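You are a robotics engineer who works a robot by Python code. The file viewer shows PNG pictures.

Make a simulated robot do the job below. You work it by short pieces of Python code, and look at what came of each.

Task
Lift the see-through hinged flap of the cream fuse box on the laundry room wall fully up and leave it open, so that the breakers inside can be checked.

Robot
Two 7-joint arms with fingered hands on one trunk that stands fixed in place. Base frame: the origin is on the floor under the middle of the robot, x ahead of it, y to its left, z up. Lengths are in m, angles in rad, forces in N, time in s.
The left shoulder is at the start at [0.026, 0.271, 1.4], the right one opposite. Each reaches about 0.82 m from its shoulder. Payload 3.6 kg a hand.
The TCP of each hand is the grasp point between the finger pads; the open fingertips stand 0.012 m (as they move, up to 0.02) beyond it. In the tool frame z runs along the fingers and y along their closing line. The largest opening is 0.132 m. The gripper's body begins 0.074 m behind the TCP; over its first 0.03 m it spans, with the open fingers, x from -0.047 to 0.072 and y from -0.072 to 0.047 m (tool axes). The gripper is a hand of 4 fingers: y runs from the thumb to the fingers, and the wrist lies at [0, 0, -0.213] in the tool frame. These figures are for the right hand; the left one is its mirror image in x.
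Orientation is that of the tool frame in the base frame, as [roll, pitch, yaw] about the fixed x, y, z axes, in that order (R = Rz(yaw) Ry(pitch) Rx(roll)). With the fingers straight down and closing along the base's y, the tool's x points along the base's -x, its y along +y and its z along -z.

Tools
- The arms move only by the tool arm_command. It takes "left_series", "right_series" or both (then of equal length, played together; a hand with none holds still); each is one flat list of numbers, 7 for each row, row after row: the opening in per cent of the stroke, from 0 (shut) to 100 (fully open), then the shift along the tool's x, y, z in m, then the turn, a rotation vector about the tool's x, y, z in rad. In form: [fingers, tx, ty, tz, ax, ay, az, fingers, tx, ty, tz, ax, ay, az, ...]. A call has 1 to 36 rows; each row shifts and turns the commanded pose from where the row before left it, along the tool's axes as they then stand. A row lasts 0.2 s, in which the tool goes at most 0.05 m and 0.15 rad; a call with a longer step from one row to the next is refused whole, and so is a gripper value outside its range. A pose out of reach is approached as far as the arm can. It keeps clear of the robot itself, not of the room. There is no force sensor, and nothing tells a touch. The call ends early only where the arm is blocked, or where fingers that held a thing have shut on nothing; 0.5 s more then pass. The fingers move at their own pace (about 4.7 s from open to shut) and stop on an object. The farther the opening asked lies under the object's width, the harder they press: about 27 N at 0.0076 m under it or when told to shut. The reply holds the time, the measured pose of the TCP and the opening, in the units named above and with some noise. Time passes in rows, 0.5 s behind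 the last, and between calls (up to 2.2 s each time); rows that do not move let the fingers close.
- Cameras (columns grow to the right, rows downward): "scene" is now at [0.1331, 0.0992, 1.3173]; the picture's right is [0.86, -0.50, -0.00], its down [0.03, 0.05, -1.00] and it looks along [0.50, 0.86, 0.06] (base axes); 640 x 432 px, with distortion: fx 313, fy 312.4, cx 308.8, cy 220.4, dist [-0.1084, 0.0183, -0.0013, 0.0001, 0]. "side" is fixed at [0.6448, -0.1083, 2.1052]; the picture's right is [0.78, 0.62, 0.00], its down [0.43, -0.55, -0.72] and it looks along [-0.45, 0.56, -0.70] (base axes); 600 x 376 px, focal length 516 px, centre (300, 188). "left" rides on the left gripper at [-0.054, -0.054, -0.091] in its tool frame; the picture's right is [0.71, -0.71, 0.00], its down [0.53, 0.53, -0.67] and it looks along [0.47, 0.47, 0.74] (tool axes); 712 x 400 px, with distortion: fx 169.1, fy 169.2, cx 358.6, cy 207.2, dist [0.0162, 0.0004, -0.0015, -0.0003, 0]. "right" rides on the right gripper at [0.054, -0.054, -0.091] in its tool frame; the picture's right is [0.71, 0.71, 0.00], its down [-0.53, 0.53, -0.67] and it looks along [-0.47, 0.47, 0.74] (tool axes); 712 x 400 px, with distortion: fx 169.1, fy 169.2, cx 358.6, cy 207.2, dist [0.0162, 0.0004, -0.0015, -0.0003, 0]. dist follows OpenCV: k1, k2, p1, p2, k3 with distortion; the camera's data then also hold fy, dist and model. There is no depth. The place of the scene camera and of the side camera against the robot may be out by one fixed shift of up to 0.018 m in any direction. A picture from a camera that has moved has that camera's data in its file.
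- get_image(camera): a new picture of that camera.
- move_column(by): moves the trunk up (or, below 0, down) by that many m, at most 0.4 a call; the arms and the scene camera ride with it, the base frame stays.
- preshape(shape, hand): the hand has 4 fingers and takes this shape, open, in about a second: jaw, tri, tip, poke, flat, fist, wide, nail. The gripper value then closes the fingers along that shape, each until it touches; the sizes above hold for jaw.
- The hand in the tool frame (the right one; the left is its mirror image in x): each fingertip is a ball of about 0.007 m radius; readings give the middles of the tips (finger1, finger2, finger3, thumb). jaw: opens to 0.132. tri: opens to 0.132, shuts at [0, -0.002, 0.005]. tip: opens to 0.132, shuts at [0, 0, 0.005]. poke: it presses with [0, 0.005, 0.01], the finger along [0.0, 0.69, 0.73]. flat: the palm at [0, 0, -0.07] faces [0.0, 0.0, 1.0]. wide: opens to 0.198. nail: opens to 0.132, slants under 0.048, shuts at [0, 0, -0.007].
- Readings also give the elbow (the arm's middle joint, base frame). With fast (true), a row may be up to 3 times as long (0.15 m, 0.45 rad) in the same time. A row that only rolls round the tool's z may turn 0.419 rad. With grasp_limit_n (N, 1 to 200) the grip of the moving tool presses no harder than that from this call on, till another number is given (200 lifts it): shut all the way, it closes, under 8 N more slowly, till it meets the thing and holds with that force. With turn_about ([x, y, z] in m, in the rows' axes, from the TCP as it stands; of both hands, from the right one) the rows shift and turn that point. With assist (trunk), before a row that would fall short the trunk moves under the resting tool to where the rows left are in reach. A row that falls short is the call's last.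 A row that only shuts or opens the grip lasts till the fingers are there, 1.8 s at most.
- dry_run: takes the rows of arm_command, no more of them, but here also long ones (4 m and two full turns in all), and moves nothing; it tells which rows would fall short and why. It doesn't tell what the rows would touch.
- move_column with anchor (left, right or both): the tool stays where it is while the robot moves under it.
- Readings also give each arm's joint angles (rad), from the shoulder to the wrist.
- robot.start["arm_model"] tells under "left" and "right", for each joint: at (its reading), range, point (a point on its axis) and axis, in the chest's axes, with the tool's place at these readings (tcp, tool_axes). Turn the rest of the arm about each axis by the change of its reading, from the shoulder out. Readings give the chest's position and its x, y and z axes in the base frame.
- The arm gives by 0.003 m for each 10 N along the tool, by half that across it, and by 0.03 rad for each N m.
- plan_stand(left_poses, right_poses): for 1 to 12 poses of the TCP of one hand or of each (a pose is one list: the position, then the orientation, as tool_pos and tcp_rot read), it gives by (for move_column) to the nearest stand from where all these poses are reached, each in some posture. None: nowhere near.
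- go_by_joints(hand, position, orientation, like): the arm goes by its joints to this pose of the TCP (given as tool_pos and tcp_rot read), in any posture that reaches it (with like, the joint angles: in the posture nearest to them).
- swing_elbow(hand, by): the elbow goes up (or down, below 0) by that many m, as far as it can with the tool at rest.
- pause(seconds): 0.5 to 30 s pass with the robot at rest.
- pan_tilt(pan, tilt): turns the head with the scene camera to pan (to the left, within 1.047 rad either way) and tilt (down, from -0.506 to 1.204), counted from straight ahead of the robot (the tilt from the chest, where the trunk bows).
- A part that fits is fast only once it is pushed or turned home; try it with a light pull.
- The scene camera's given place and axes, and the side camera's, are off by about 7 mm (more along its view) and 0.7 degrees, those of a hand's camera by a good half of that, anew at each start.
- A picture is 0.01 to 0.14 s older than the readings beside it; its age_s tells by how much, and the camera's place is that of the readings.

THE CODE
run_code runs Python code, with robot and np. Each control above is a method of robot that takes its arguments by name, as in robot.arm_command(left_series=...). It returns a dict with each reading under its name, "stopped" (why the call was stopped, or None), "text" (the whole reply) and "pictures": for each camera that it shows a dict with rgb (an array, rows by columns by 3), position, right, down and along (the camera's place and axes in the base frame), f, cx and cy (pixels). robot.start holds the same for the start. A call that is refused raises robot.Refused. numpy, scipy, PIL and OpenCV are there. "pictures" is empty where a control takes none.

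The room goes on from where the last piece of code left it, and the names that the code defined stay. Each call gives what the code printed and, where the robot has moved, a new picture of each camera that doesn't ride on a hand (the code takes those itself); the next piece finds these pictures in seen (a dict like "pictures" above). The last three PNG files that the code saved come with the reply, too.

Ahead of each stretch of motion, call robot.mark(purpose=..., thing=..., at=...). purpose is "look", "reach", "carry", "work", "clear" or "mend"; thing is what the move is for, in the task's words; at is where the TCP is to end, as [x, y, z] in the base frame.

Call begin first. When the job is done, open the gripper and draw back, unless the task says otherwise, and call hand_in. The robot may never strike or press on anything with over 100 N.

Request:
begin()

```text
The code runs in /workdir/runs/start0.
clock: 0.0
left_tool_pos: [0.1724, 0.2333, 1.5729]
left_tcp_rot: [-3.141, 0.002, -3.141]
left_opening: 0.1318
left_shape: jaw
left_fingertips: [[-0.0731, 0.0007, 0.0053], [-0.0005, 0.0727, 0.0042], [0.0729, -0.0002, 0.0049], [-0.0007, -0.0732, 0.0052]]
left_joint angles: [2.864, 1.349, -1.684, 1.813, -0.377, 2.011, -0.34]
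left_elbow: [0.0807, 0.4652, 1.6417]
right_tool_pos: [0.2874, 0.0309, 1.5732]
right_tcp_rot: [3.139, 0.0, 3.141]
right_opening: 0.1319
right_shape: jaw
right_fingertips: [[0.0724, 0.0004, 0.0049], [0.0002, 0.0723, 0.0049], [-0.0721, -0.0001, 0.0052], [-0.0001, -0.0729, 0.0051]]
right_joint angles: [2.704, 0.445, -1.723, 0.979, -0.407, 1.888, 2.71]
right_elbow: [0.1675, -0.2014, 1.6734]
trunk travel left (down, up): [-0.638, 0.038]
chest position: [0.001, -0.0007, 1.3604]
chest axes: [[1.0, -0.0003, -0.0009], [0.0003, 1.0, 0.0], [0.0009, 0.0, 1.0]]
head pan, tilt: [1.045, -0.056]
at 0 s; pictures: scene, side
```

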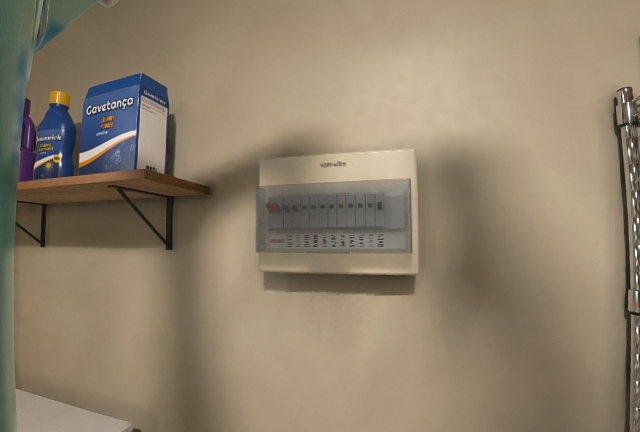

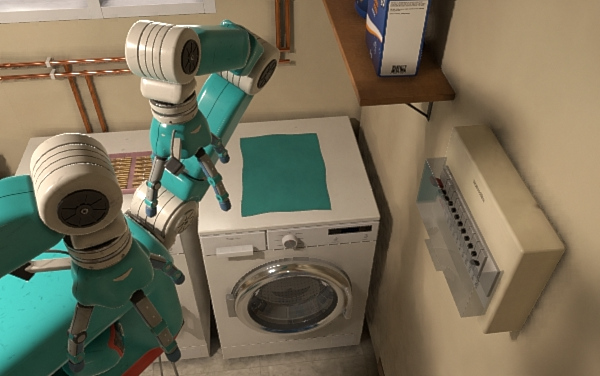

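```python
import cv2, json
from PIL import Image
print(robot.start.keys())
P = robot.start['pictures']
for k,v in P.items():
    print(k, {a:(b if a!='rgb' else b.shape) for a,b in v.items()})
print(robot.start['arm_model'])
def crop(p, x0,y0,x1,y1,s,name):
    im = Image.fromarray(p['rgb'] if isinstance(p,dict) else p).crop((x0,y0,x1,y1)).resize(((x1-x0)*s,(y1-y0)*s), Image.BICUBIC)
    im.save(name)
def stack(cam,n=8):
    ims=[];p=None
    for i in range(n):
        r=robot.get_image(camera=cam)
        p=r['pictures'][cam]
        ims.append(p['rgb'].astype(float))
    q=dict(p); q['rgb']=np.clip(np.mean(ims,0)+.5,0,255).astype(np.uint8)
    return q
sc=stack('scene'); sd=stack('side')
crop(sc,240,135,440,305,6,'a.png')
crop(sd,400,110,580,350,5,'b.png')
```

```text
dict_keys(['stopped', 'text', 'clock', 'left_tool_pos', 'left_tcp_rot', 'left_opening', 'left_shape', 'left_fingertips', 'left_joint angles', 'left_elbow', 'right_tool_pos', 'right_tcp_rot', 'right_opening', 'right_shape', 'right_fingertips', 'right_joint angles', 'right_elbow', 'trunk travel left (down, up)', 'chest position', 'chest axes', 'head pan, tilt', 'pictures', 'arm_model'])
scene {'position': array([0.1331, 0.0992, 1.3173]), 'right': array([ 8.649e-01, -5.020e-01, -4.000e-04]), 'down': array([ 0.0275,  0.0482, -0.9985]), 'along': array([0.5012, 0.8635, 0.0555]), 'f': 313.0, 'cx': 308.8, 'cy': 220.4, 'fy': 312.4, 'dist': array([-1.084e-01,  1.830e-02, -1.300e-03,  1.000e-04,  0.000e+00]), 'model': 'radial', 'age_s': 0.027, 'rgb': (432, 640, 3)}
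right {'position': array([ 0.2345, -0.0218,  1.6633]), 'right': array([-0.705 ,  0.7093,  0.0024]), 'down': array([0.5289, 0.5234, 0.668 ]), 'along': array([ 0.4725,  0.4722, -0.7441]), 'f': 169.1, 'cx': 358.6, 'cy': 207.2, 'fy': 169.2, 'dist': array([ 0.0162,  0.0004, -0.0015, -0.0003,  0.    ]), 'model': 'radial', 'age_s': 0.043, 'rgb': (400, 712, 3)}
left {'position': array([0.2258, 0.1806, 1.6659]), 'right': array([-0.7074, -0.7069, -0.0011]), 'down': array([-0.5267,  0.5259,  0.6678]), 'along': array([-0.4714,  0.4729, -0.7444]), 'f': 169.1, 'cx': 358.6, 'cy': 207.2, 'fy': 169.2, 'dist': array([ 0.0162,  0.0004, -0.0015, -0.0003,  0.    ]), 'model': 'radial', 'age_s': 0.028, 'rgb': (400, 712, 3)}
side {'position': array([ 0.6448, -0.1083,  2.1052]), 'right': array([0.7831, 0.622 , 0.    ]), 'down': array([ 0.433 , -0.5451, -0.7179]), 'along': array([-0.4465,  0.5622, -0.6961]), 'f': 516.5, 'cx': 300.0, 'cy': 188.0, 'age_s': 0.02, 'rgb': (376, 600, 3)}
{'left': {'at': [2.86461, 1.34914, -1.68354, 1.81287, -0.37734, 2.01114, -0.33964], 'range': [[-1.15192, 2.96706], [-0.40143, 2.56563], [-2.56563, 2.56563], [0.03491, 2.51327], [-2.86234, 2.86234], [-2.00713, 2.00713], [-3.00197, 3.00197]], 'point': [[0.0194, 0.2145, 0.0015], [0.0248, 0.2709, 0.0392], [0.0376, 0.3352, 0.106], [0.0773, 0.4644, 0.28], [0.1112, 0.4003, 0.3439], [0.1702, 0.2333, 0.4275], [0.1702, 0.2333, 0.3725]], 'axis': [[0.0001, -0.9553, -0.2956], [-0.962, -0.0808, 0.2608], [-0.1359, -0.6865, -0.7143], [0.9293, 0.1616, -0.3322], [-0.3009, 0.8528, -0.4269], [0.9429, 0.3332, 0.001], [-0.0012, 0.0003, 1.0]], 'slides': [False, False, False, False, False, False, False], 'tcp': [0.1704, 0.2332, 0.2146], 'tool_axes': [[-1.0, 0.0, -0.0012], [0.0, 1.0, -0.0003], [0.0012, -0.0003, -1.0]]}, 'right': {'at': [2.70282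, 0.44558, -1.72316, 0.97896, -0.40649, 1.88845, 2.70997], 'range': [[-1.15192, 2.96706], [-0.40143, 2.56563], [-2.56563, 2.56563], [0.03491, 2.51327], [-2.86234, 2.86234], [-2.00713, 2.00713], [-3.00197, 3.00197]], 'point': [[0.0194, -0.2146, 0.0015], [0.0279, -0.2713, 0.0381], [0.0672, -0.2595, 0.1222], [0.1647, -0.2042, 0.3119], [0.2084, -0.1372, 0.3662], [0.2865, 0.0315, 0.4276], [0.2865, 0.0316, 0.3726]], 'axis': [[-0.0001, -0.9554, 0.2955], [0.9054, -0.1255, -0.4055], [0.42, 0.1261, 0.8987], [-0.8856, 0.2734, 0.3754], [0.3989, 0.8617, 0.3135], [-0.9075, 0.4201, 0.0], [0.0005, 0.0011, -1.0]], 'slides': [False, False, False, False, False, False, False], 'tcp': [0.2866, 0.0318, 0.2147], 'tool_axes': [[-1.0, 0.002, -0.0005], [0.002, 1.0, 0.0011], [0.0005, 0.0011, -1.0]]}}
at 0 s; pictures: a.png, b.png
```

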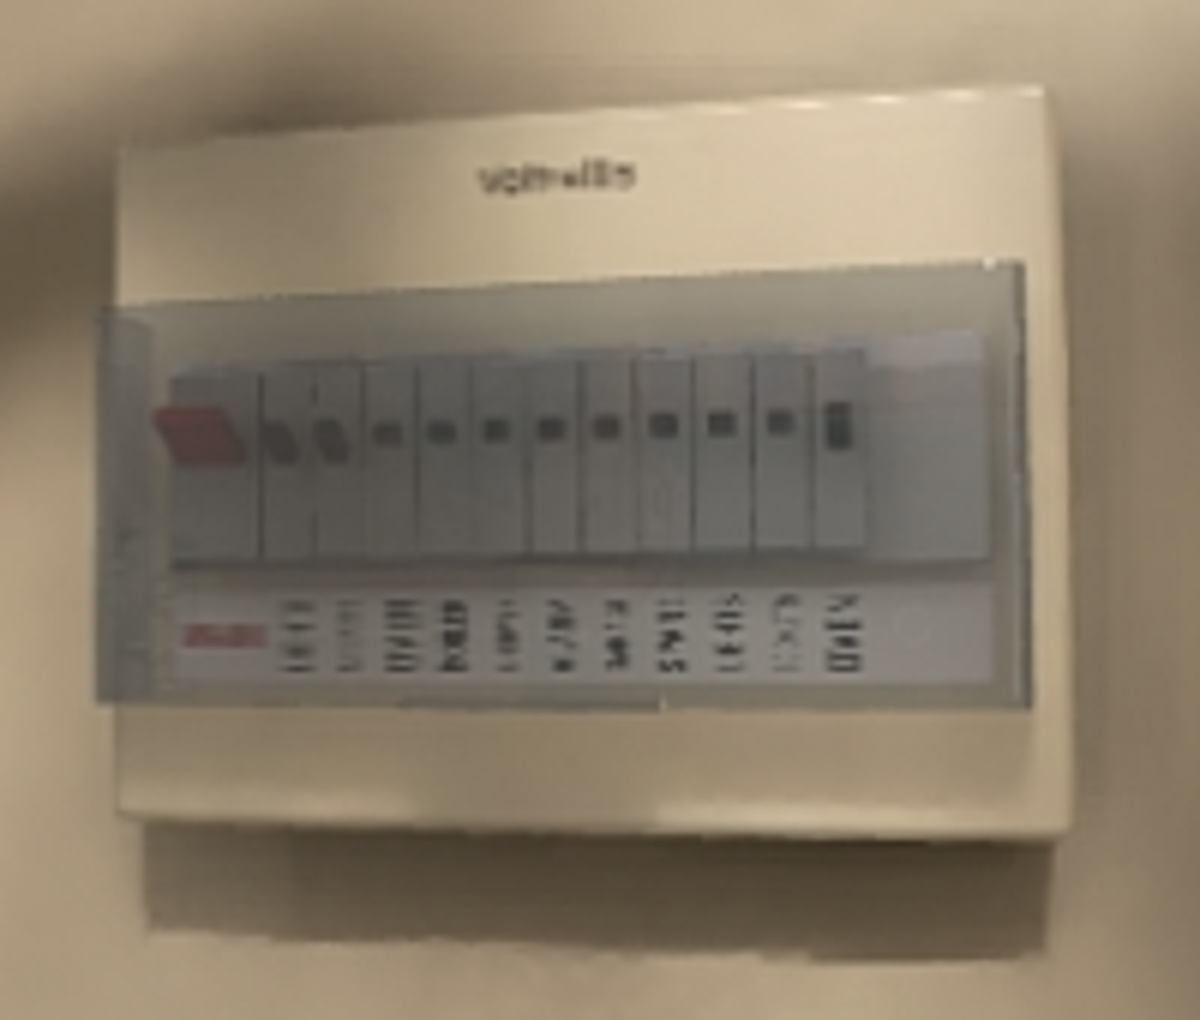

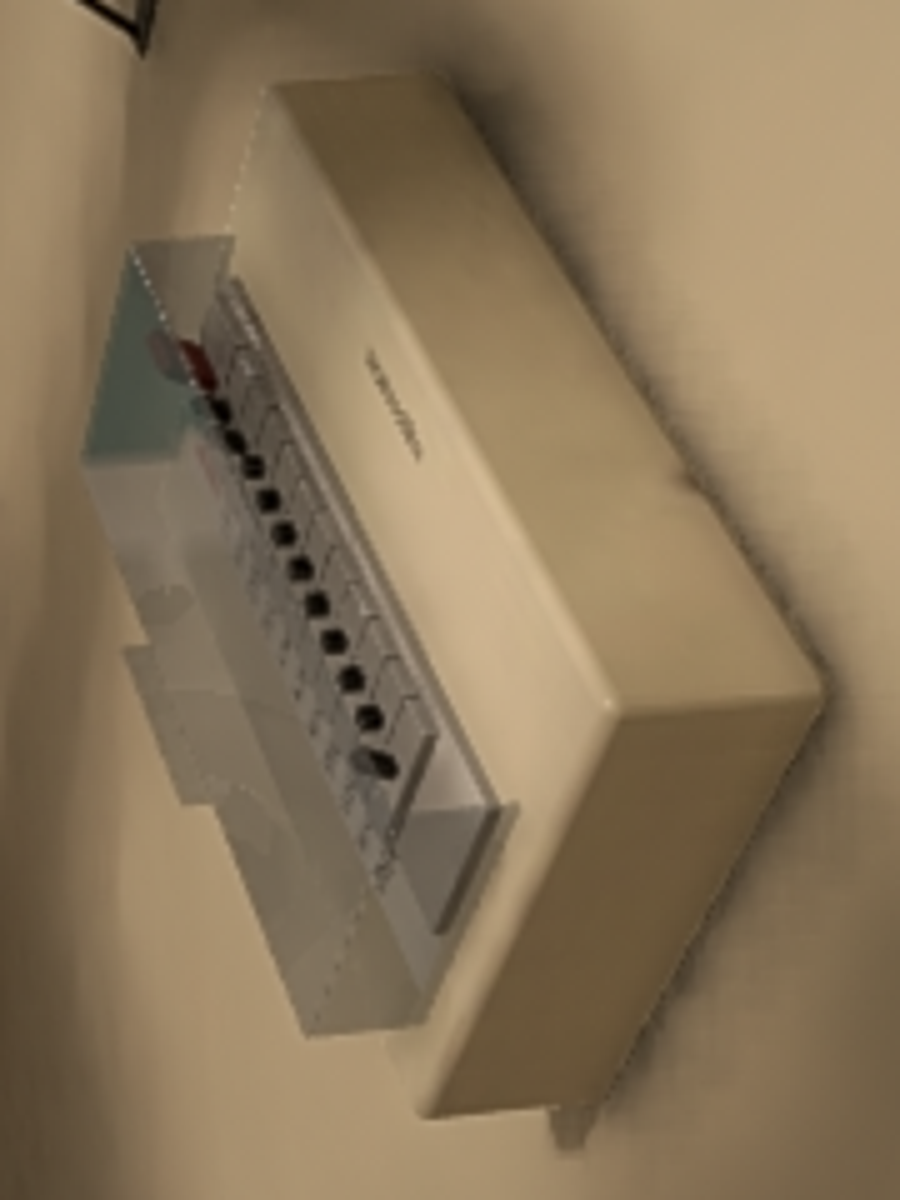

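```python
from scipy.spatial.transform import Rotation as Rot
from scipy.optimize import least_squares
np.set_printoptions(precision=4,suppress=True,linewidth=160)
def KD(p):
    K=np.array([[p['f'],0,p['cx']],[0,p.get('fy',p['f']),p['cy']],[0,0,1.]])
    return K,np.array(p.get('dist',np.zeros(5)),float)
def ray(p,u,v):
    K,D=KD(p)
    x,y=cv2.undistortPoints(np.array([[[u,v]]],float),K,D)[0,0]
    d=x*p['right']+y*p['down']+p['along']
    return np.array(p['position']),d/np.linalg.norm(d)
def proj(p,X):
    K,D=KD(p); X=np.atleast_2d(X)-p['position']
    C=np.stack([X@p['right'],X@p['down'],X@p['along']],1)
    return cv2.projectPoints(C,np.zeros(3),np.zeros(3),K,D)[0][:,0]
def tri(rs):
    A=np.zeros((3,3));b=np.zeros(3)
    for o,d in rs:
        M=np.eye(3)-np.outer(d,d);A+=M;b+=M@o
    X=np.linalg.solve(A,b)
    return X,[np.linalg.norm(np.cross(X-o,d)) for o,d in rs]
A=lambda u,v:(240+u/6-.5,135+v/6-.5)
B=lambda u,v:(400+u/5-.5,110+v/5-.5)
pairs={'boxTL':((120,148),(268,85)),'boxTR':((1047,88),(615,708)),'boxBR':((1072,835),(422,1115)),
'fTL':((97,310),(132,243)),'fBL':((98,703),(83,460)),'fTR':((990,262),(405,810)),'fBR':((1005,708),(308,1037)),
'bTR':((1025,262),(520,803)),'bBR':((1032,708),(425,1022)),'tabL':((400,703),(122,650)),'tabR':((662,705),(183,803)),
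'logo':((558,178),(393,402))}
for k,(a,b) in pairs.items():
    print(k,*tri([ray(sc,*A(*a)),ray(sd,*B(*b))]))
l=stack('left',3); r_=stack('right',3)
Image.fromarray(np.vstack([l['rgb'],r_['rgb']])).resize((1068,1200)).save('c.png')
```

```text
boxTL [0.3725 0.7187 1.484 ] [np.float64(0.001626250687357309), np.float64(0.001626250687357035)]
boxTR [0.5989 0.4981 1.4848] [np.float64(0.0019335607399913629), np.float64(0.0019335607399910545)]
boxBR [0.5997 0.4955 1.249 ] [np.float64(0.001298021949647444), np.float64(0.001298021949647494)]
fTL [0.3486 0.6758 1.4176] [np.float64(0.0013420045675381748), np.float64(0.0013420045675378845)]
fBL [0.3491 0.6761 1.2901] [np.float64(0.0001556816399090432), np.float64(0.00015568163990905856)]
fTR [0.5546 0.4803 1.4196] [np.float64(0.004829770476128575), np.float64(0.004829770476128329)]
fBR [0.5536 0.4759 1.2884] [np.float64(0.005384233186527906), np.float64(0.005384233186527548)]
bTR [0.5855 0.4972 1.4269] [np.float64(0.0021481836287239025), np.float64(0.0021481836287236674)]
bBR [0.5875 0.5019 1.2893] [np.float64(1.8297836576184486e-06), np.float64(1.829783657146529e-06)]
tabL [0.4146 0.5904 1.291 ] [np.float64(0.0019918253788892494), np.float64(0.001991825378889204)]
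tabR [0.4713 0.5359 1.2912] [np.float64(0.0018552903887294732), np.float64(0.0018552903887298032)]
logo [0.4828 0.6053 1.4628] [np.float64(0.0014134708633290617), np.float64(0.0014134708633292798)]
at 0 s; pictures: c.png
```

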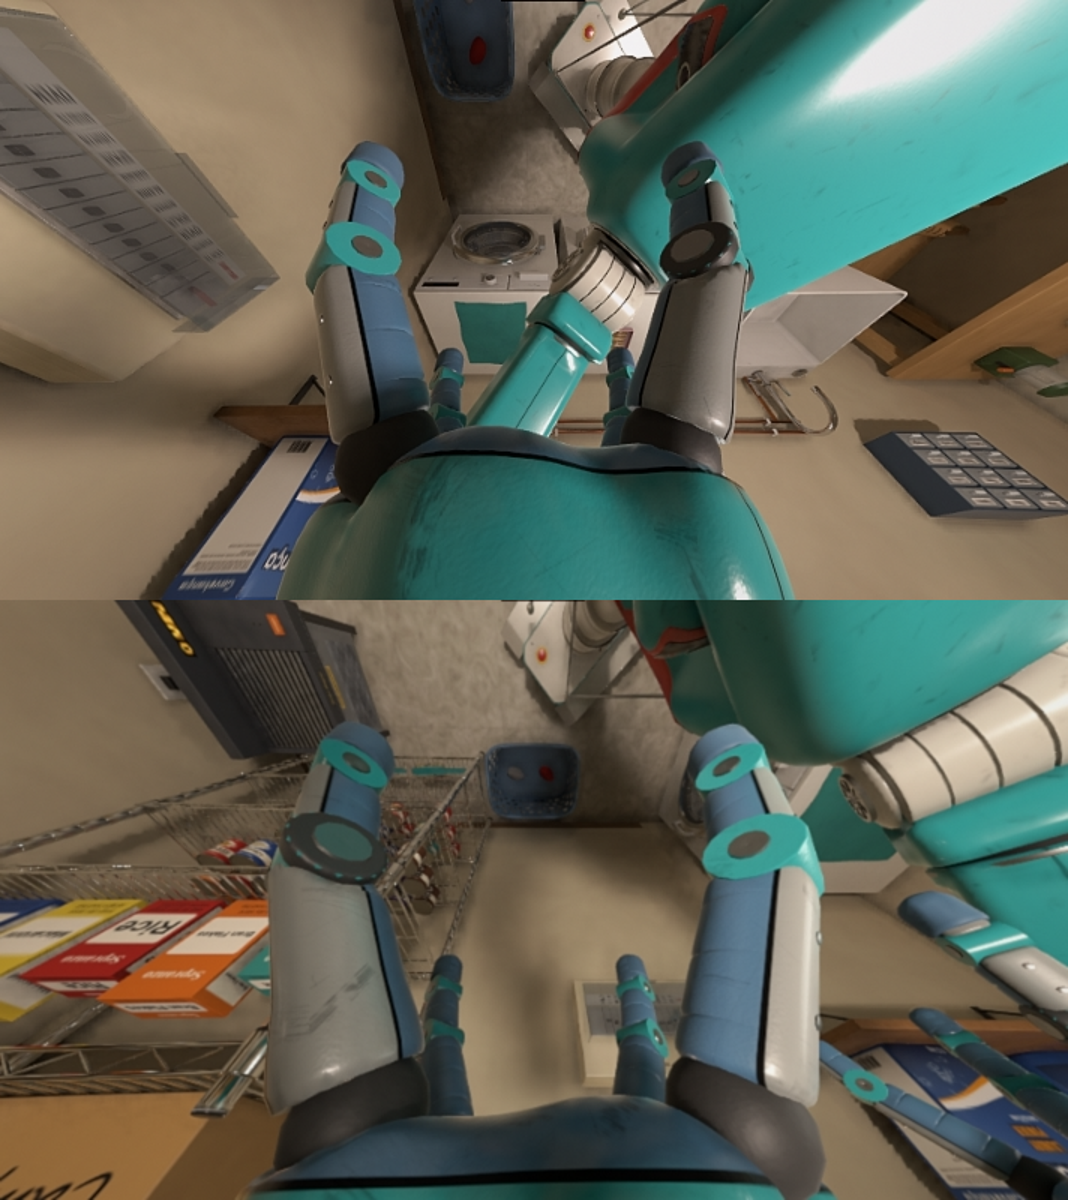

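```python
sc=stack('scene',24); sd=stack('side',24); l=stack('left',16)
def crop2(p,x0,y0,x1,y1,s,name,lo=None,hi=None):
    a=p['rgb'][y0:y1,x0:x1].astype(float)
    lo=np.percentile(a,1) if lo is None else lo; hi=np.percentile(a,99.5) if hi is None else hi
    a=np.clip((a-lo)/(hi-lo),0,1)*255
    Image.fromarray(a.astype(np.uint8)).resize(((x1-x0)*s,(y1-y0)*s),Image.LANCZOS).save(name)
crop2(sd,410,145,480,225,14,'a.png')
crop2(sd,435,235,525,330,12,'b.png')
crop2(l,0,0,210,260,5,'c.png')
```

```text
at 0 s; pictures: a.png, b.png, c.png
```

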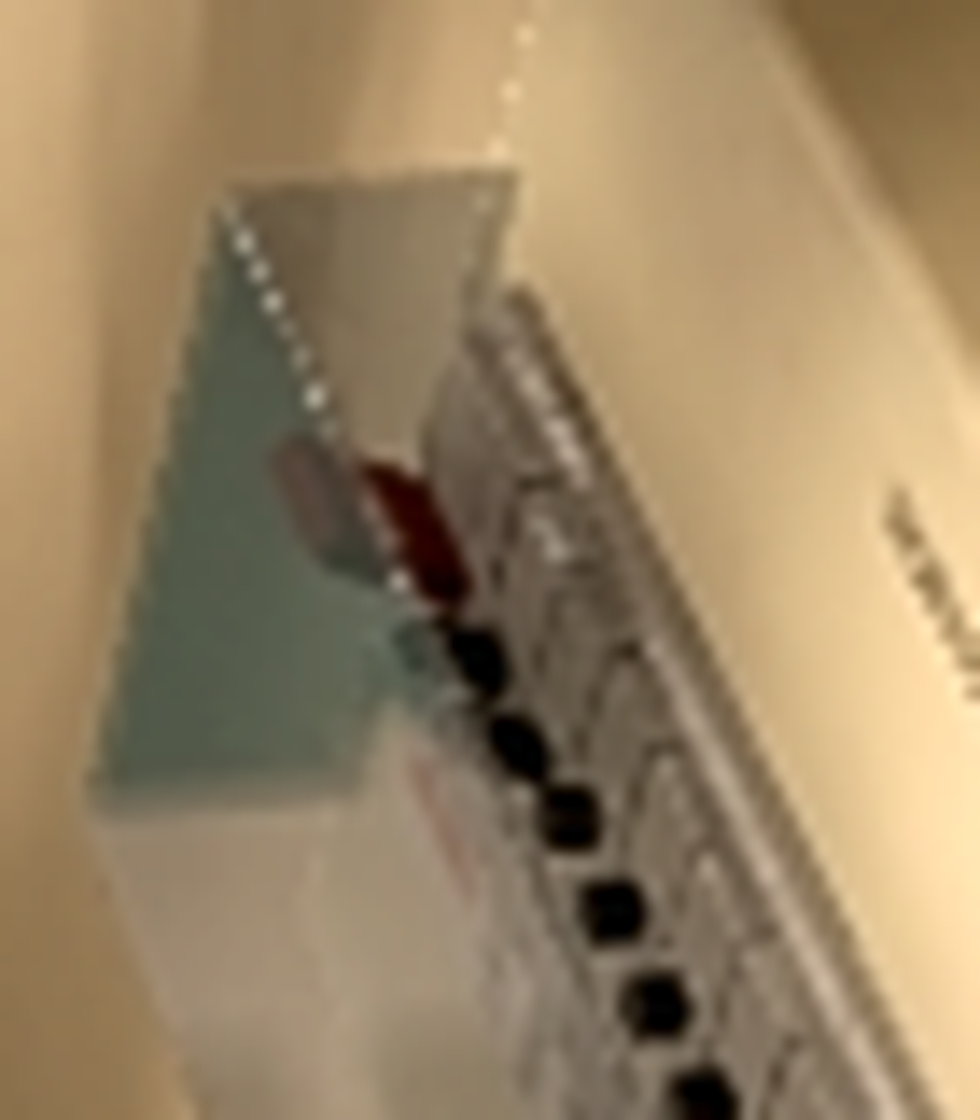

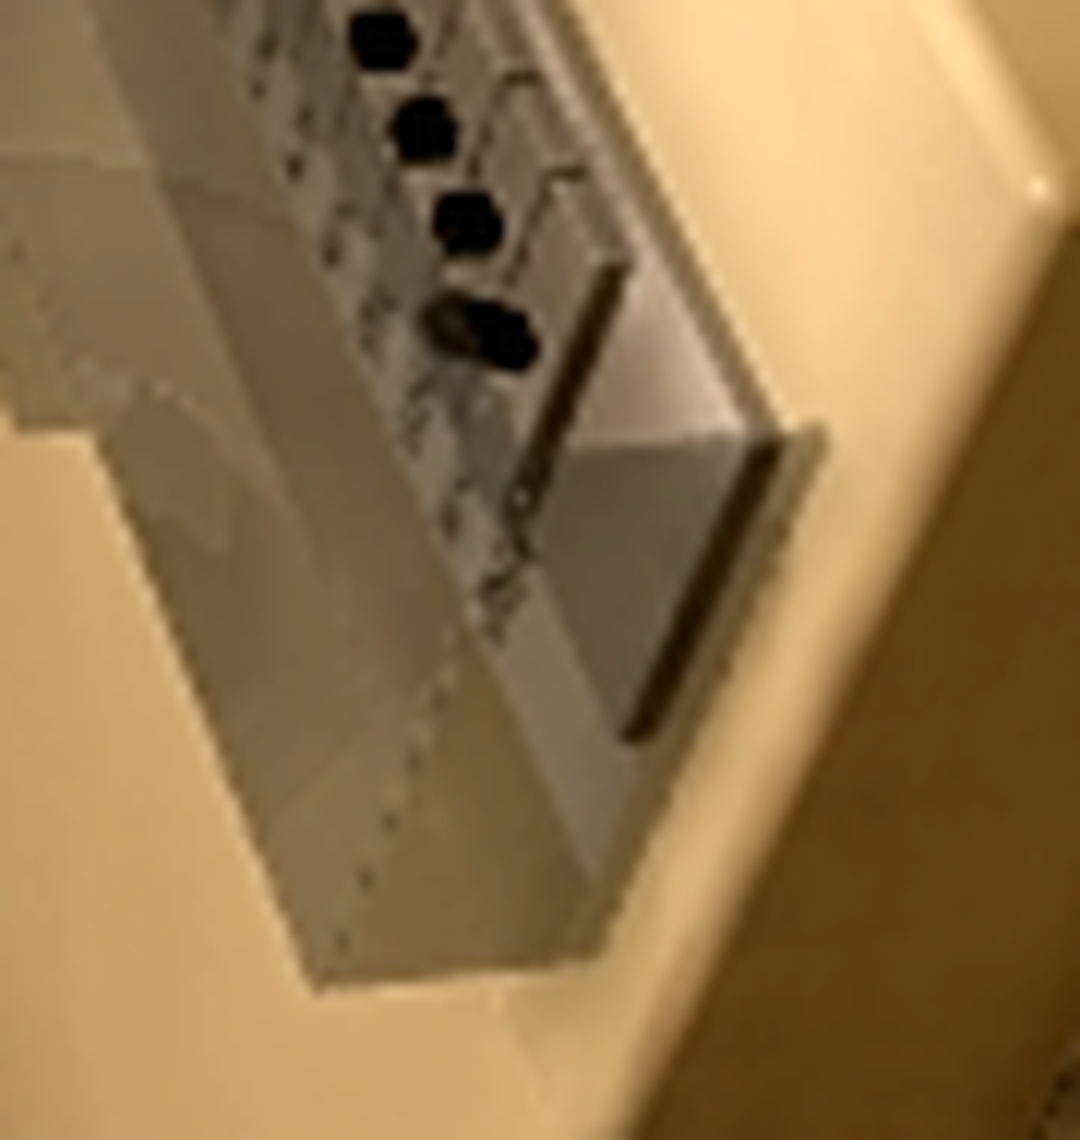

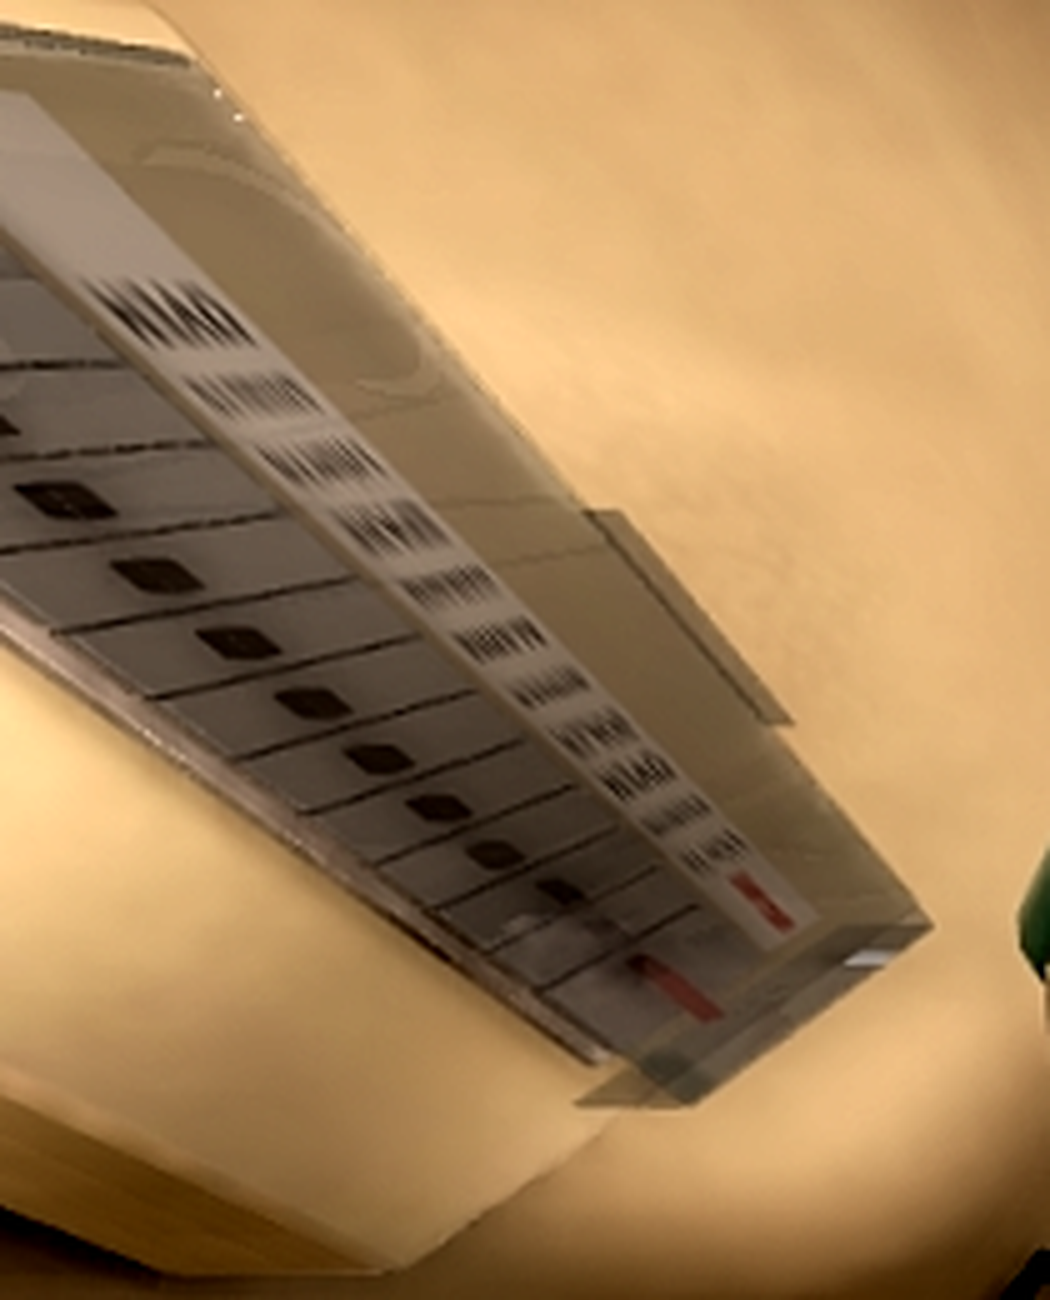

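```python
A1=lambda u,v:(410+u/14-.5,145+v/14-.5)
B1=lambda u,v:(435+u/12-.5,235+v/12-.5)
C1=lambda u,v:(u/5-.5,v/5-.5)
def frame(x):
    yaw=x[0]; n=np.array([np.cos(yaw),np.sin(yaw),0]); u=np.array([np.sin(yaw),-np.cos(yaw),0]); O=n*x[1]+u*x[2]
    return O,u,n
names='yaw n0 u0 bw bzt bzb fw fd fzt fzb tw td bd'.split()
x0=np.array([0.797,0.774,-0.077,0.158,1.484,1.249,0.146,0.046,1.42,1.289,0.04,0.061,0.085])
def pts(x):
    O,u,n=frame(x); _,_,_,bw,bzt,bzb,fw,fd,fzt,fzb,tw,td,bd=x[:13]
    W=lambda a,d,z:O+a*u-d*n+[0,0,z]
    return dict(boxTL=W(-bw,0,bzt),boxTR=W(bw,0,bzt),boxBR=W(bw,0,bzb),boxBL=W(-bw,0,bzb),
      fTL=W(-fw,fd,fzt),fTR=W(fw,fd,fzt),fBL=W(-fw,fd,fzb),fBR=W(fw,fd,fzb),
      bTL=W(-fw,0.001,fzt),bTR=W(fw,0.001,fzt),bBR=W(fw,0.001,fzb),bBL=W(-fw,0.001,fzb),
      tabL=W(-tw,td,fzb+.002),tabR=W(tw,td,fzb+.002),tiL=W(-tw,fd,fzb+.002),tiR=W(tw,fd,fzb+.002),wTR=W(bw,-bd,bzt),wTL=W(-bw,-bd,bzt))
obs=[('sc','boxTL',A(118,146)),('sc','boxTR',A(1049,86)),('sc','boxBR',A(1074,838)),('sc','boxBL',A(116,817)),
('sc','fTL',A(97,309)),('sc','fBL',A(98,703)),('sc','fTR',A(1025,261)),('sc','fBR',A(1032,709)),('sc','tabL',A(400,703)),('sc','tabR',A(662,705)),
('sd','boxTL',B(266,85)),('sd','boxTR',B(615,708)),('sd','boxBR',B(420,1118)),('sd','wTR',B(828,690)),('sd','wTL',B(440,70)),
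('sd','fTL',A1(218,188)),('sd','bTL',A1(522,172)),('sd','fBL',A1(85,795)),('sd','fBR',B1(315,993)),('sd','bBR',B1(595,958)),('sd','bTR',B1(830,425)),
('sd','tabL',B(122,650)),('sd','tabR',B(183,803)),('sd','tiL',B(147,645)),('sd','tiR',B(215,805)),
('l','fBL',C1(935,927)),('l','fTL',C1(692,1106)),('l','bTL',C1(574,1105)),('l','tabL',C1(796,723)),('l','tabR',C1(620,511)),('l','tiR',C1(585,512)),('l','tiL',C1(767,724)),('l','fBR',C1(192,60))]
cams={'sc':sc,'sd':sd,'l':l}; sig={'sc':(.008,.012),'sd':(.008,.012),'l':(.003,.007)}
def adj(p,c):
    q=dict(p);R=Rot.from_rotvec(c[3:]).as_matrix()
    q['position']=p['position']+c[:3]
    for k in('right','down','along'):q[k]=R@p[k]
    return q
def res(x):
    Pn=pts(x);r=[]
    cs={k:adj(cams[k],x[13+6*i:19+6*i]) for i,k in enumerate(cams)}
    for c,k,uv in obs:r+=list((proj(cs[c],Pn[k])[0]-uv)/0.5)
    for i,k in enumerate(cams):
        c=x[13+6*i:19+6*i];r+=list(c[:3]/sig[k][0])+list(c[3:]/sig[k][1])
    return np.array(r)
s=least_squares(res,np.r_[x0,np.zeros(18)]); X=s.x
cov=np.linalg.inv(s.jac.T@s.jac)
for i,k in enumerate(names):print(k,round(X[i],4),round(cov[i,i]**.5,4))
print(X[13:].reshape(3,6)); print(np.round(s.fun[:2*len(obs)]*.5,1))
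O,U,N=frame(X)
csc=X[13:19];csd=X[19:25]
sca=adj(sc,csc);sda=adj(sd,csd)
loc=lambda P:np.array([(P-O)@U,-(P-O)@N,P[2]])
W=lambda a,d,z:O+a*U-d*N+np.array([0,0,z])
for k,a,b in [('shelf front',(146,170),(360,97)),('shelf wall',(210,187),(455,93))]:
    P_,e=tri([ray(sca,*a),ray(sda,*b)]);print(k,P_,loc(P_),e)
print('shoulder',loc(np.array([0.026,0.271,1.4])))
```

```text
yaw 0.7875 0.0064
n0 0.7831 0.0067
u0 -0.0815 0.006
bw 0.1593 0.0019
bzt 1.4886 0.0042
bzb 1.2507 0.0062
fw 0.1453 0.0017
fd 0.0468 0.0008
fzt 1.4222 0.0045
fzb 1.2921 0.0056
tw 0.0395 0.0006
td 0.0598 0.001
bd 0.0713 0.0011
[[ 0.0074  0.0048 -0.0003  0.0054  0.0009 -0.0038]
 [ 0.0036  0.0014  0.0004  0.0062 -0.002  -0.0059]
 [-0.0016 -0.0009 -0.      0.0026  0.0019  0.0019]]
[ 0.1  0.2  0.4 -0.5 -0.5 -0.3 -0.2  0.1  0.3 -0.2 -0.2  0.3 -0.4  0.3  0.2  0.1  0.2  0.   0.  -0.1 -0.4 -0.4 -1.   0.4 -0.9  0.   0.4 -0.3 -0.5  0.1  0.4
  0.1  0.5 -0.4 -0.3  1.6 -0.2 -0.3  0.8 -0.   1.3  0.7 -0.1 -0.3 -0.5 -0.1  1.   0.1 -0.4 -1.1  0.6 -0.3  0.3  0.   0.1  0.2 -0.1  0.5 -0.3  0.2 -0.8 -0.3
 -0.5  0.2  0.7 -0.4]
shelf front [0.1582 0.7456 1.449 ] [-0.3324  0.1432  1.449 ] [np.float64(0.0036490141060457034), np.float64(0.003649014106045555)]
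shelf wall [0.3152 0.8949 1.449 ] [-0.3265 -0.0735  1.449 ] [np.float64(0.001279345768175425), np.float64(0.0012793457681754094)]
shoulder [-0.0912  0.5727  1.4   ]
at 0 s; pictures: none, as the robot has not moved
```

```python
robot.mark(purpose="reach",thing="see-through flap of the fuse box",at=[float(v) for v in W(0,0.04,1.27)])
r=robot.preshape(shape="poke",hand="left")
print(r['text'])
l2=stack('left',3); sd2=stack('side',6)
Image.fromarray(l2['rgb']).resize((1424,800),Image.LANCZOS).save('a.png')
crop(sd2,120,90,260,240,7,'b.png')
r2=stack('right',3); crop(r2,500,130,712,400,4,'c.png')
```

```text
clock: 1.6
left_tool_pos: [0.1725, 0.2331, 1.5727]
left_tcp_rot: [-3.141, 0.002, -3.141]
left_opening: 0.0
left_shape: poke
left_fingertips: [[-0.0181, -0.0004, -0.0259], [-0.0003, 0.0175, -0.0247], [0.0175, -0.0001, -0.026], [-0.0007, -0.0005, 0.0048]]
left_joint angles: [2.864, 1.349, -1.682, 1.813, -0.377, 2.011, -0.339]
left_elbow: [0.0772, 0.4633, 1.6407]
right_tool_pos: [0.2875, 0.0306, 1.573]
right_tcp_rot: [3.139, -0.002, 3.141]
right_opening: 0.1319
right_shape: jaw
right_fingertips: [[0.0724, 0.0004, 0.0049], [0.0002, 0.0723, 0.0049], [-0.0721, -0.0001, 0.0052], [-0.0001, -0.0729, 0.0051]]
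right_joint angles: [2.702, 0.447, -1.723, 0.981, -0.407, 1.888, 2.71]
right_elbow: [0.165, -0.2032, 1.6743]
trunk travel left (down, up): [-0.638, 0.038]
chest position: [0.001, -0.0007, 1.3604]
chest axes: [[1.0, -0.0003, -0.0009], [0.0003, 1.0, 0.0], [0.0009, 0.0, 1.0]]
head pan, tilt: [1.045, -0.056]
at 2 s; pictures: scene, side, a.png, b.png, c.png
```

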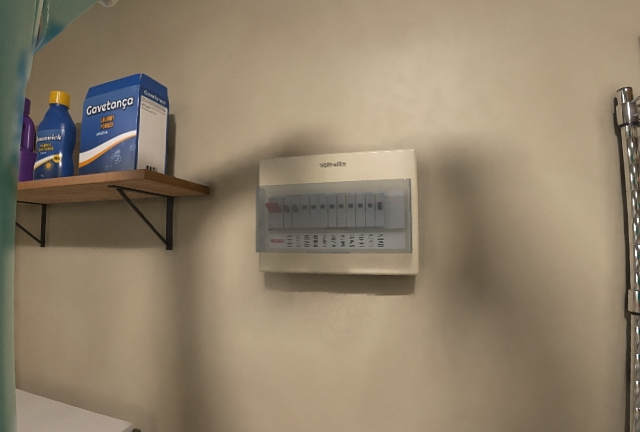

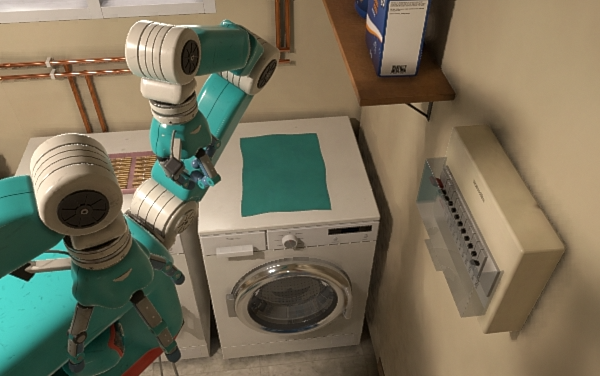

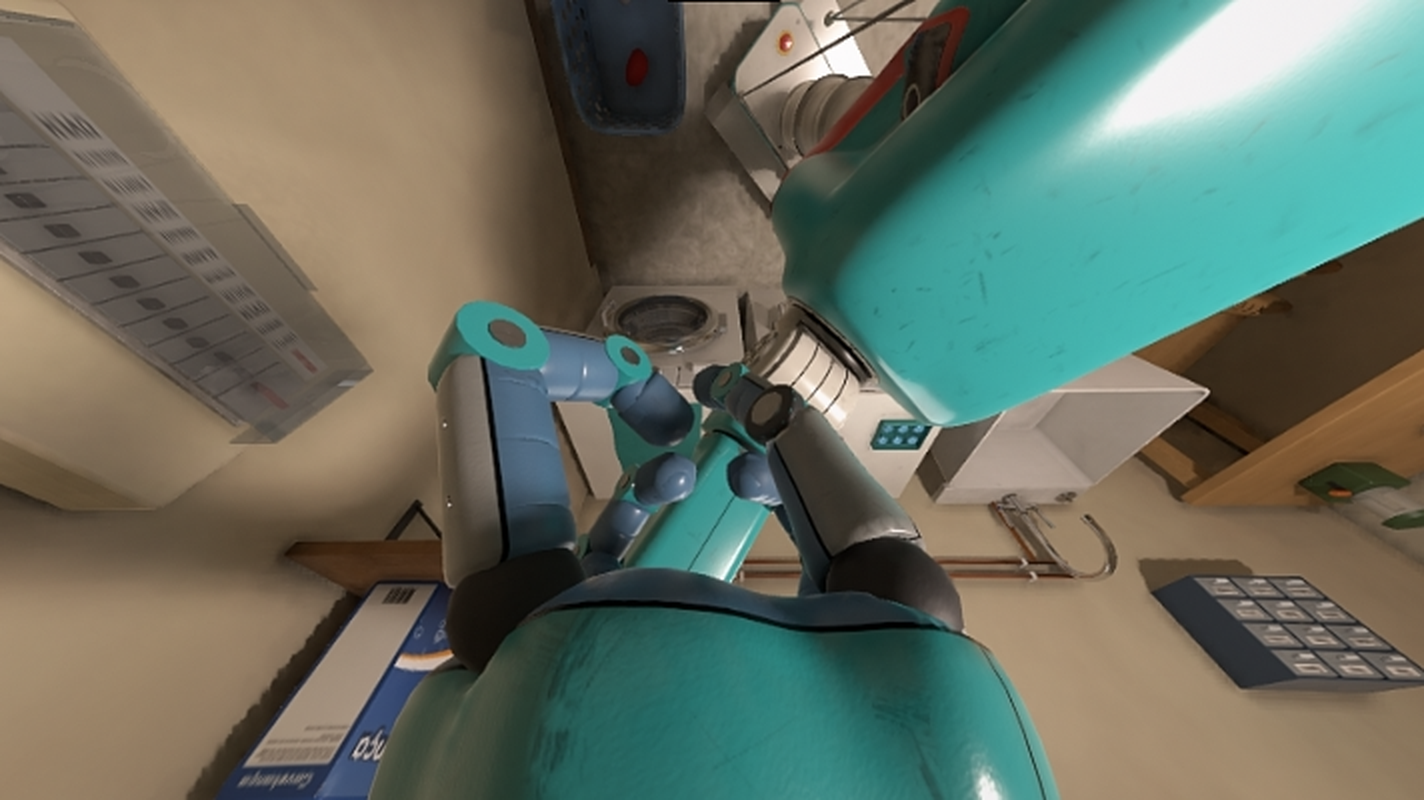

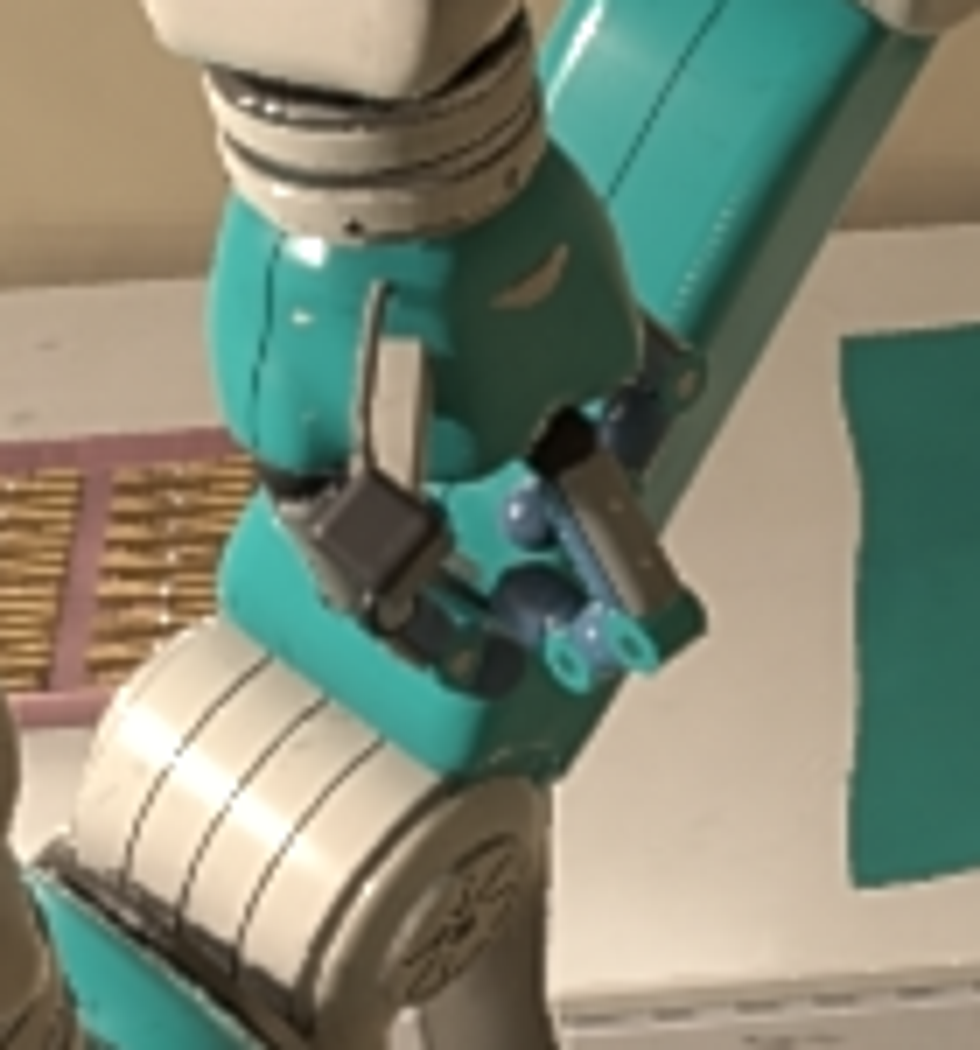

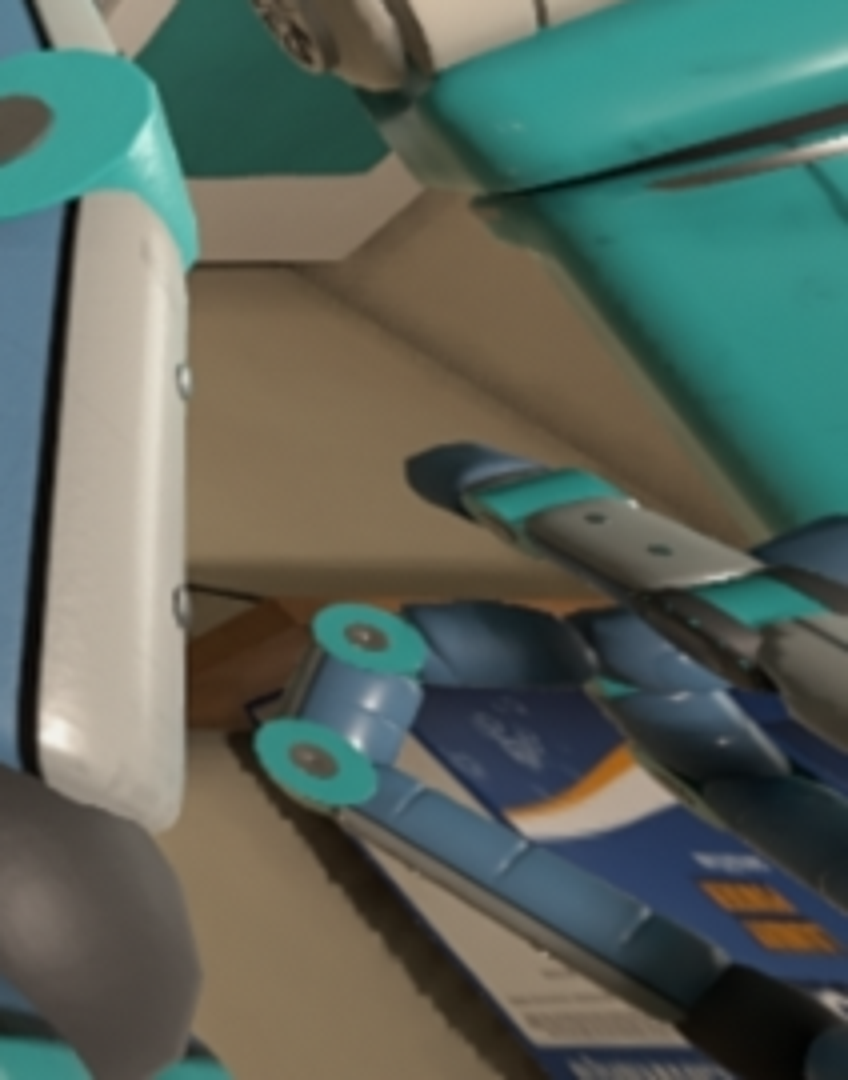

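```python
def pose(r,h='left'): return np.array(r[h+'_tool_pos']),Rot.from_euler('xyz',r[h+'_tcp_rot']).as_matrix()
p0,R0=pose(r)
def toolray(p,u,v,pp,RR):
    o,d=ray(p,u,v);return RR.T@(o-pp),RR.T@d
for nm,uv,ax in [('f1 pip',(505,333),1),('f1 dip',(630,357),1),('f1 pip top',(500,302),1),('f1 dip top',(625,336),1),('th pip',(768,408),0),('th dip',(725,383),0)]:
    o,d=toolray(l2,uv[0]/2,uv[1]/2,p0,R0);t=(-0.008-o[ax])/d[ax];print(nm,o+t*d)
AM=robot.start['arm_model']['left']
q_at=np.array(AM['at']);rng=np.array(AM['range']);JP=np.array(AM['point']);JA=np.array(AM['axis']);JA/=np.linalg.norm(JA,axis=1)[:,None]
T0=np.array(AM['tcp']);TA=np.array(AM['tool_axes']).T
chest=np.array(r['chest position'])
def fk(q,ch=None):
    ch=chest if ch is None else ch
    R=np.eye(3);t=np.zeros(3);ps=[]
    for i in range(7):
        ps.append(R@JP[i]+t+ch)
        Ri=Rot.from_rotvec(JA[i]*(q[i]-q_at[i])).as_matrix()
        t=t+R@(JP[i]-Ri@JP[i]);R=R@Ri
    return R@T0+t+ch,R@TA,np.array(ps)
def ik(p,R,q0,ch=None,w=0.002):
    def f(q):
        a,b,_=fk(q,ch);return np.r_[a-p,0.3*Rot.from_matrix(b@R.T).as_rotvec(),w*(q-q0)]
    s=least_squares(f,np.clip(q0,rng[:,0]+.021,rng[:,1]-.021),bounds=(rng[:,0]+.02,rng[:,1]-.02))
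    return s.x,np.linalg.norm(s.fun[:6])
def ori(pitch,yawoff=0,roll=0):
    n=Rot.from_rotvec([0,0,yawoff]).apply(N)
    z=n*np.cos(pitch)+np.array([0,0,np.sin(pitch)]);y=-n*np.sin(pitch)+np.array([0,0,np.cos(pitch)])
    return np.stack([np.cross(y,z),y,z],1)@Rot.from_rotvec([0,0,roll]).as_matrix()
rs=np.random.RandomState(0)
for pit in (0.3,0.5):
  for P_ in (W(0,0.04,1.28),W(0,0.14,1.38),W(0,0.07,1.53)):
    sols=[]
    for k in range(25):
        q,e=ik(P_,ori(pit),rs.uniform(rng[:,0],rng[:,1]) if k else q_at,w=0.0005)
        if e<1e-3: sols.append(q)
    print(pit,loc(P_),len(sols))
    sols.sort(key=lambda q:fk(q)[2][3][2])
    for q in sols[::3]: print('   ',np.round(q,2),np.round(fk(q)[2][3],2))
```

```text
f1 pip [-0.0589 -0.008  -0.0414]
f1 dip [-0.0376 -0.008  -0.0249]
f1 pip top [-0.0626 -0.008  -0.0352]
f1 dip top [-0.0405 -0.008  -0.0188]
th pip [-0.008  -0.0242 -0.0322]
th dip [-0.008  -0.0105 -0.0094]
0.3 [-0.    0.04  1.28] 14
    [ 0.32 -0.09  0.74  2.03 -0.29 -0.32 -0.03] [0.14 0.27 1.07]
    [ 0.49 -0.23  0.97  2.04  0.29 -0.32 -0.76] [0.18 0.22 1.09]
    [ 0.63 -0.3   1.14  2.04  0.59 -0.39 -1.15] [0.2  0.2  1.12]
    [ 0.06  1.16 -0.28  2.02 -0.77 -1.34  1.65] [0.06 0.56 1.23]
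    [ 1.72  0.04  2.55  2.03  0.84 -1.31 -2.34] [0.35 0.21 1.39]
0.3 [-0.    0.14  1.38] 12
    [ 0.25  0.02  0.46  2.49 -0.48 -0.86  0.13] [0.13 0.3  1.07]
    [ 0.15  0.27  0.33  2.49 -0.6  -1.01  0.43] [0.1  0.37 1.07]
    [ 0.03  1.    0.02  2.48  2.51  1.48 -2.04] [0.06 0.54 1.19]
    [ 0.25  1.61 -0.47  2.49 -0.42 -1.82  1.67] [0.07 0.59 1.37]
0.3 [-0.    0.07  1.53] 17
    [ 0.73  0.44  0.54  2.23 -0.32 -1.21  0.04] [0.26 0.4  1.18]
    [ 0.63  0.65  0.43  2.22  2.84  1.28 -2.86] [0.22 0.46 1.19]
    [0.95 0.13 0.77 2.24 2.84 1.08 2.75] [0.3 0.3 1.2]
    [ 0.53  0.88  0.32  2.22 -0.26 -1.36  0.54] [0.18 0.51 1.22]
    [ 2.22  1.91 -2.1   2.25 -0.02 -1.47  1.69] [0.06 0.57 1.48]
    [ 2.54  0.21  2.44  2.24 -2.84  1.09  0.5 ] [0.23 0.19 1.63]
0.5 [-0.    0.04  1.28] 17
    [ 0.3  -0.07  0.74  1.9   0.88  0.04 -1.16] [0.13 0.27 1.07]
    [ 0.07  0.35  0.31  1.88 -1.44 -0.55  1.49] [0.07 0.4  1.07]
    [ 0.01  0.75 -0.01  1.88  1.89  0.98 -1.51] [0.05 0.5  1.13]
    [ 0.01  0.81 -0.05  1.88  1.92  1.03 -1.48] [0.05 0.51 1.15]
    [ 1.45 -0.13  2.29  1.9  -1.96  1.2   0.86] [0.33 0.19 1.29]
    [ 0.97  1.48 -1.66  1.91 -0.64 -1.85  2.25] [0.16 0.57 1.37]
0.5 [-0.    0.14  1.38] 18
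    [ 0.11  0.11  0.39  2.39 -0.77 -0.59  0.52] [0.08 0.33 1.06]
    [ 0.06  0.25  0.31  2.39 -0.87 -0.71  0.71] [0.07 0.37 1.06]
    [ 0.47 -0.38  0.86  2.41  0.32 -0.41 -0.86] [0.16 0.17 1.1 ]
    [-0.04  0.9   0.    2.39 -0.94 -1.27  1.22] [0.04 0.53 1.17]
    [ 0.22  1.53 -0.55  2.4  -0.75 -1.8   1.68] [0.08 0.59 1.34]
    [ 0.87  1.69 -1.32  2.43 -0.64 -1.97  1.89] [0.1  0.58 1.41]
0.5 [-0.    0.07  1.53] 16
    [ 0.8   0.14  0.75  2.21 -0.19 -0.79 -0.34] [0.27 0.31 1.17]
    [ 0.36  1.03  0.23  2.18  2.69  1.18 -2.24] [0.13 0.55 1.23]
    [ 0.28  1.36  0.09  2.18  2.74  1.33 -1.91] [0.1  0.58 1.31]
    [ 0.52  1.82 -0.44  2.19 -0.26 -1.49  1.71] [0.07 0.58 1.45]
    [ 1.24  1.88 -1.23  2.23 -0.26 -1.52  1.79] [0.07 0.58 1.47]
    [ 2.17  1.87 -2.21  2.22 -0.31 -1.53  1.84] [0.07 0.57 1.48]
at 2 s; pictures: none, as the robot has not moved
```

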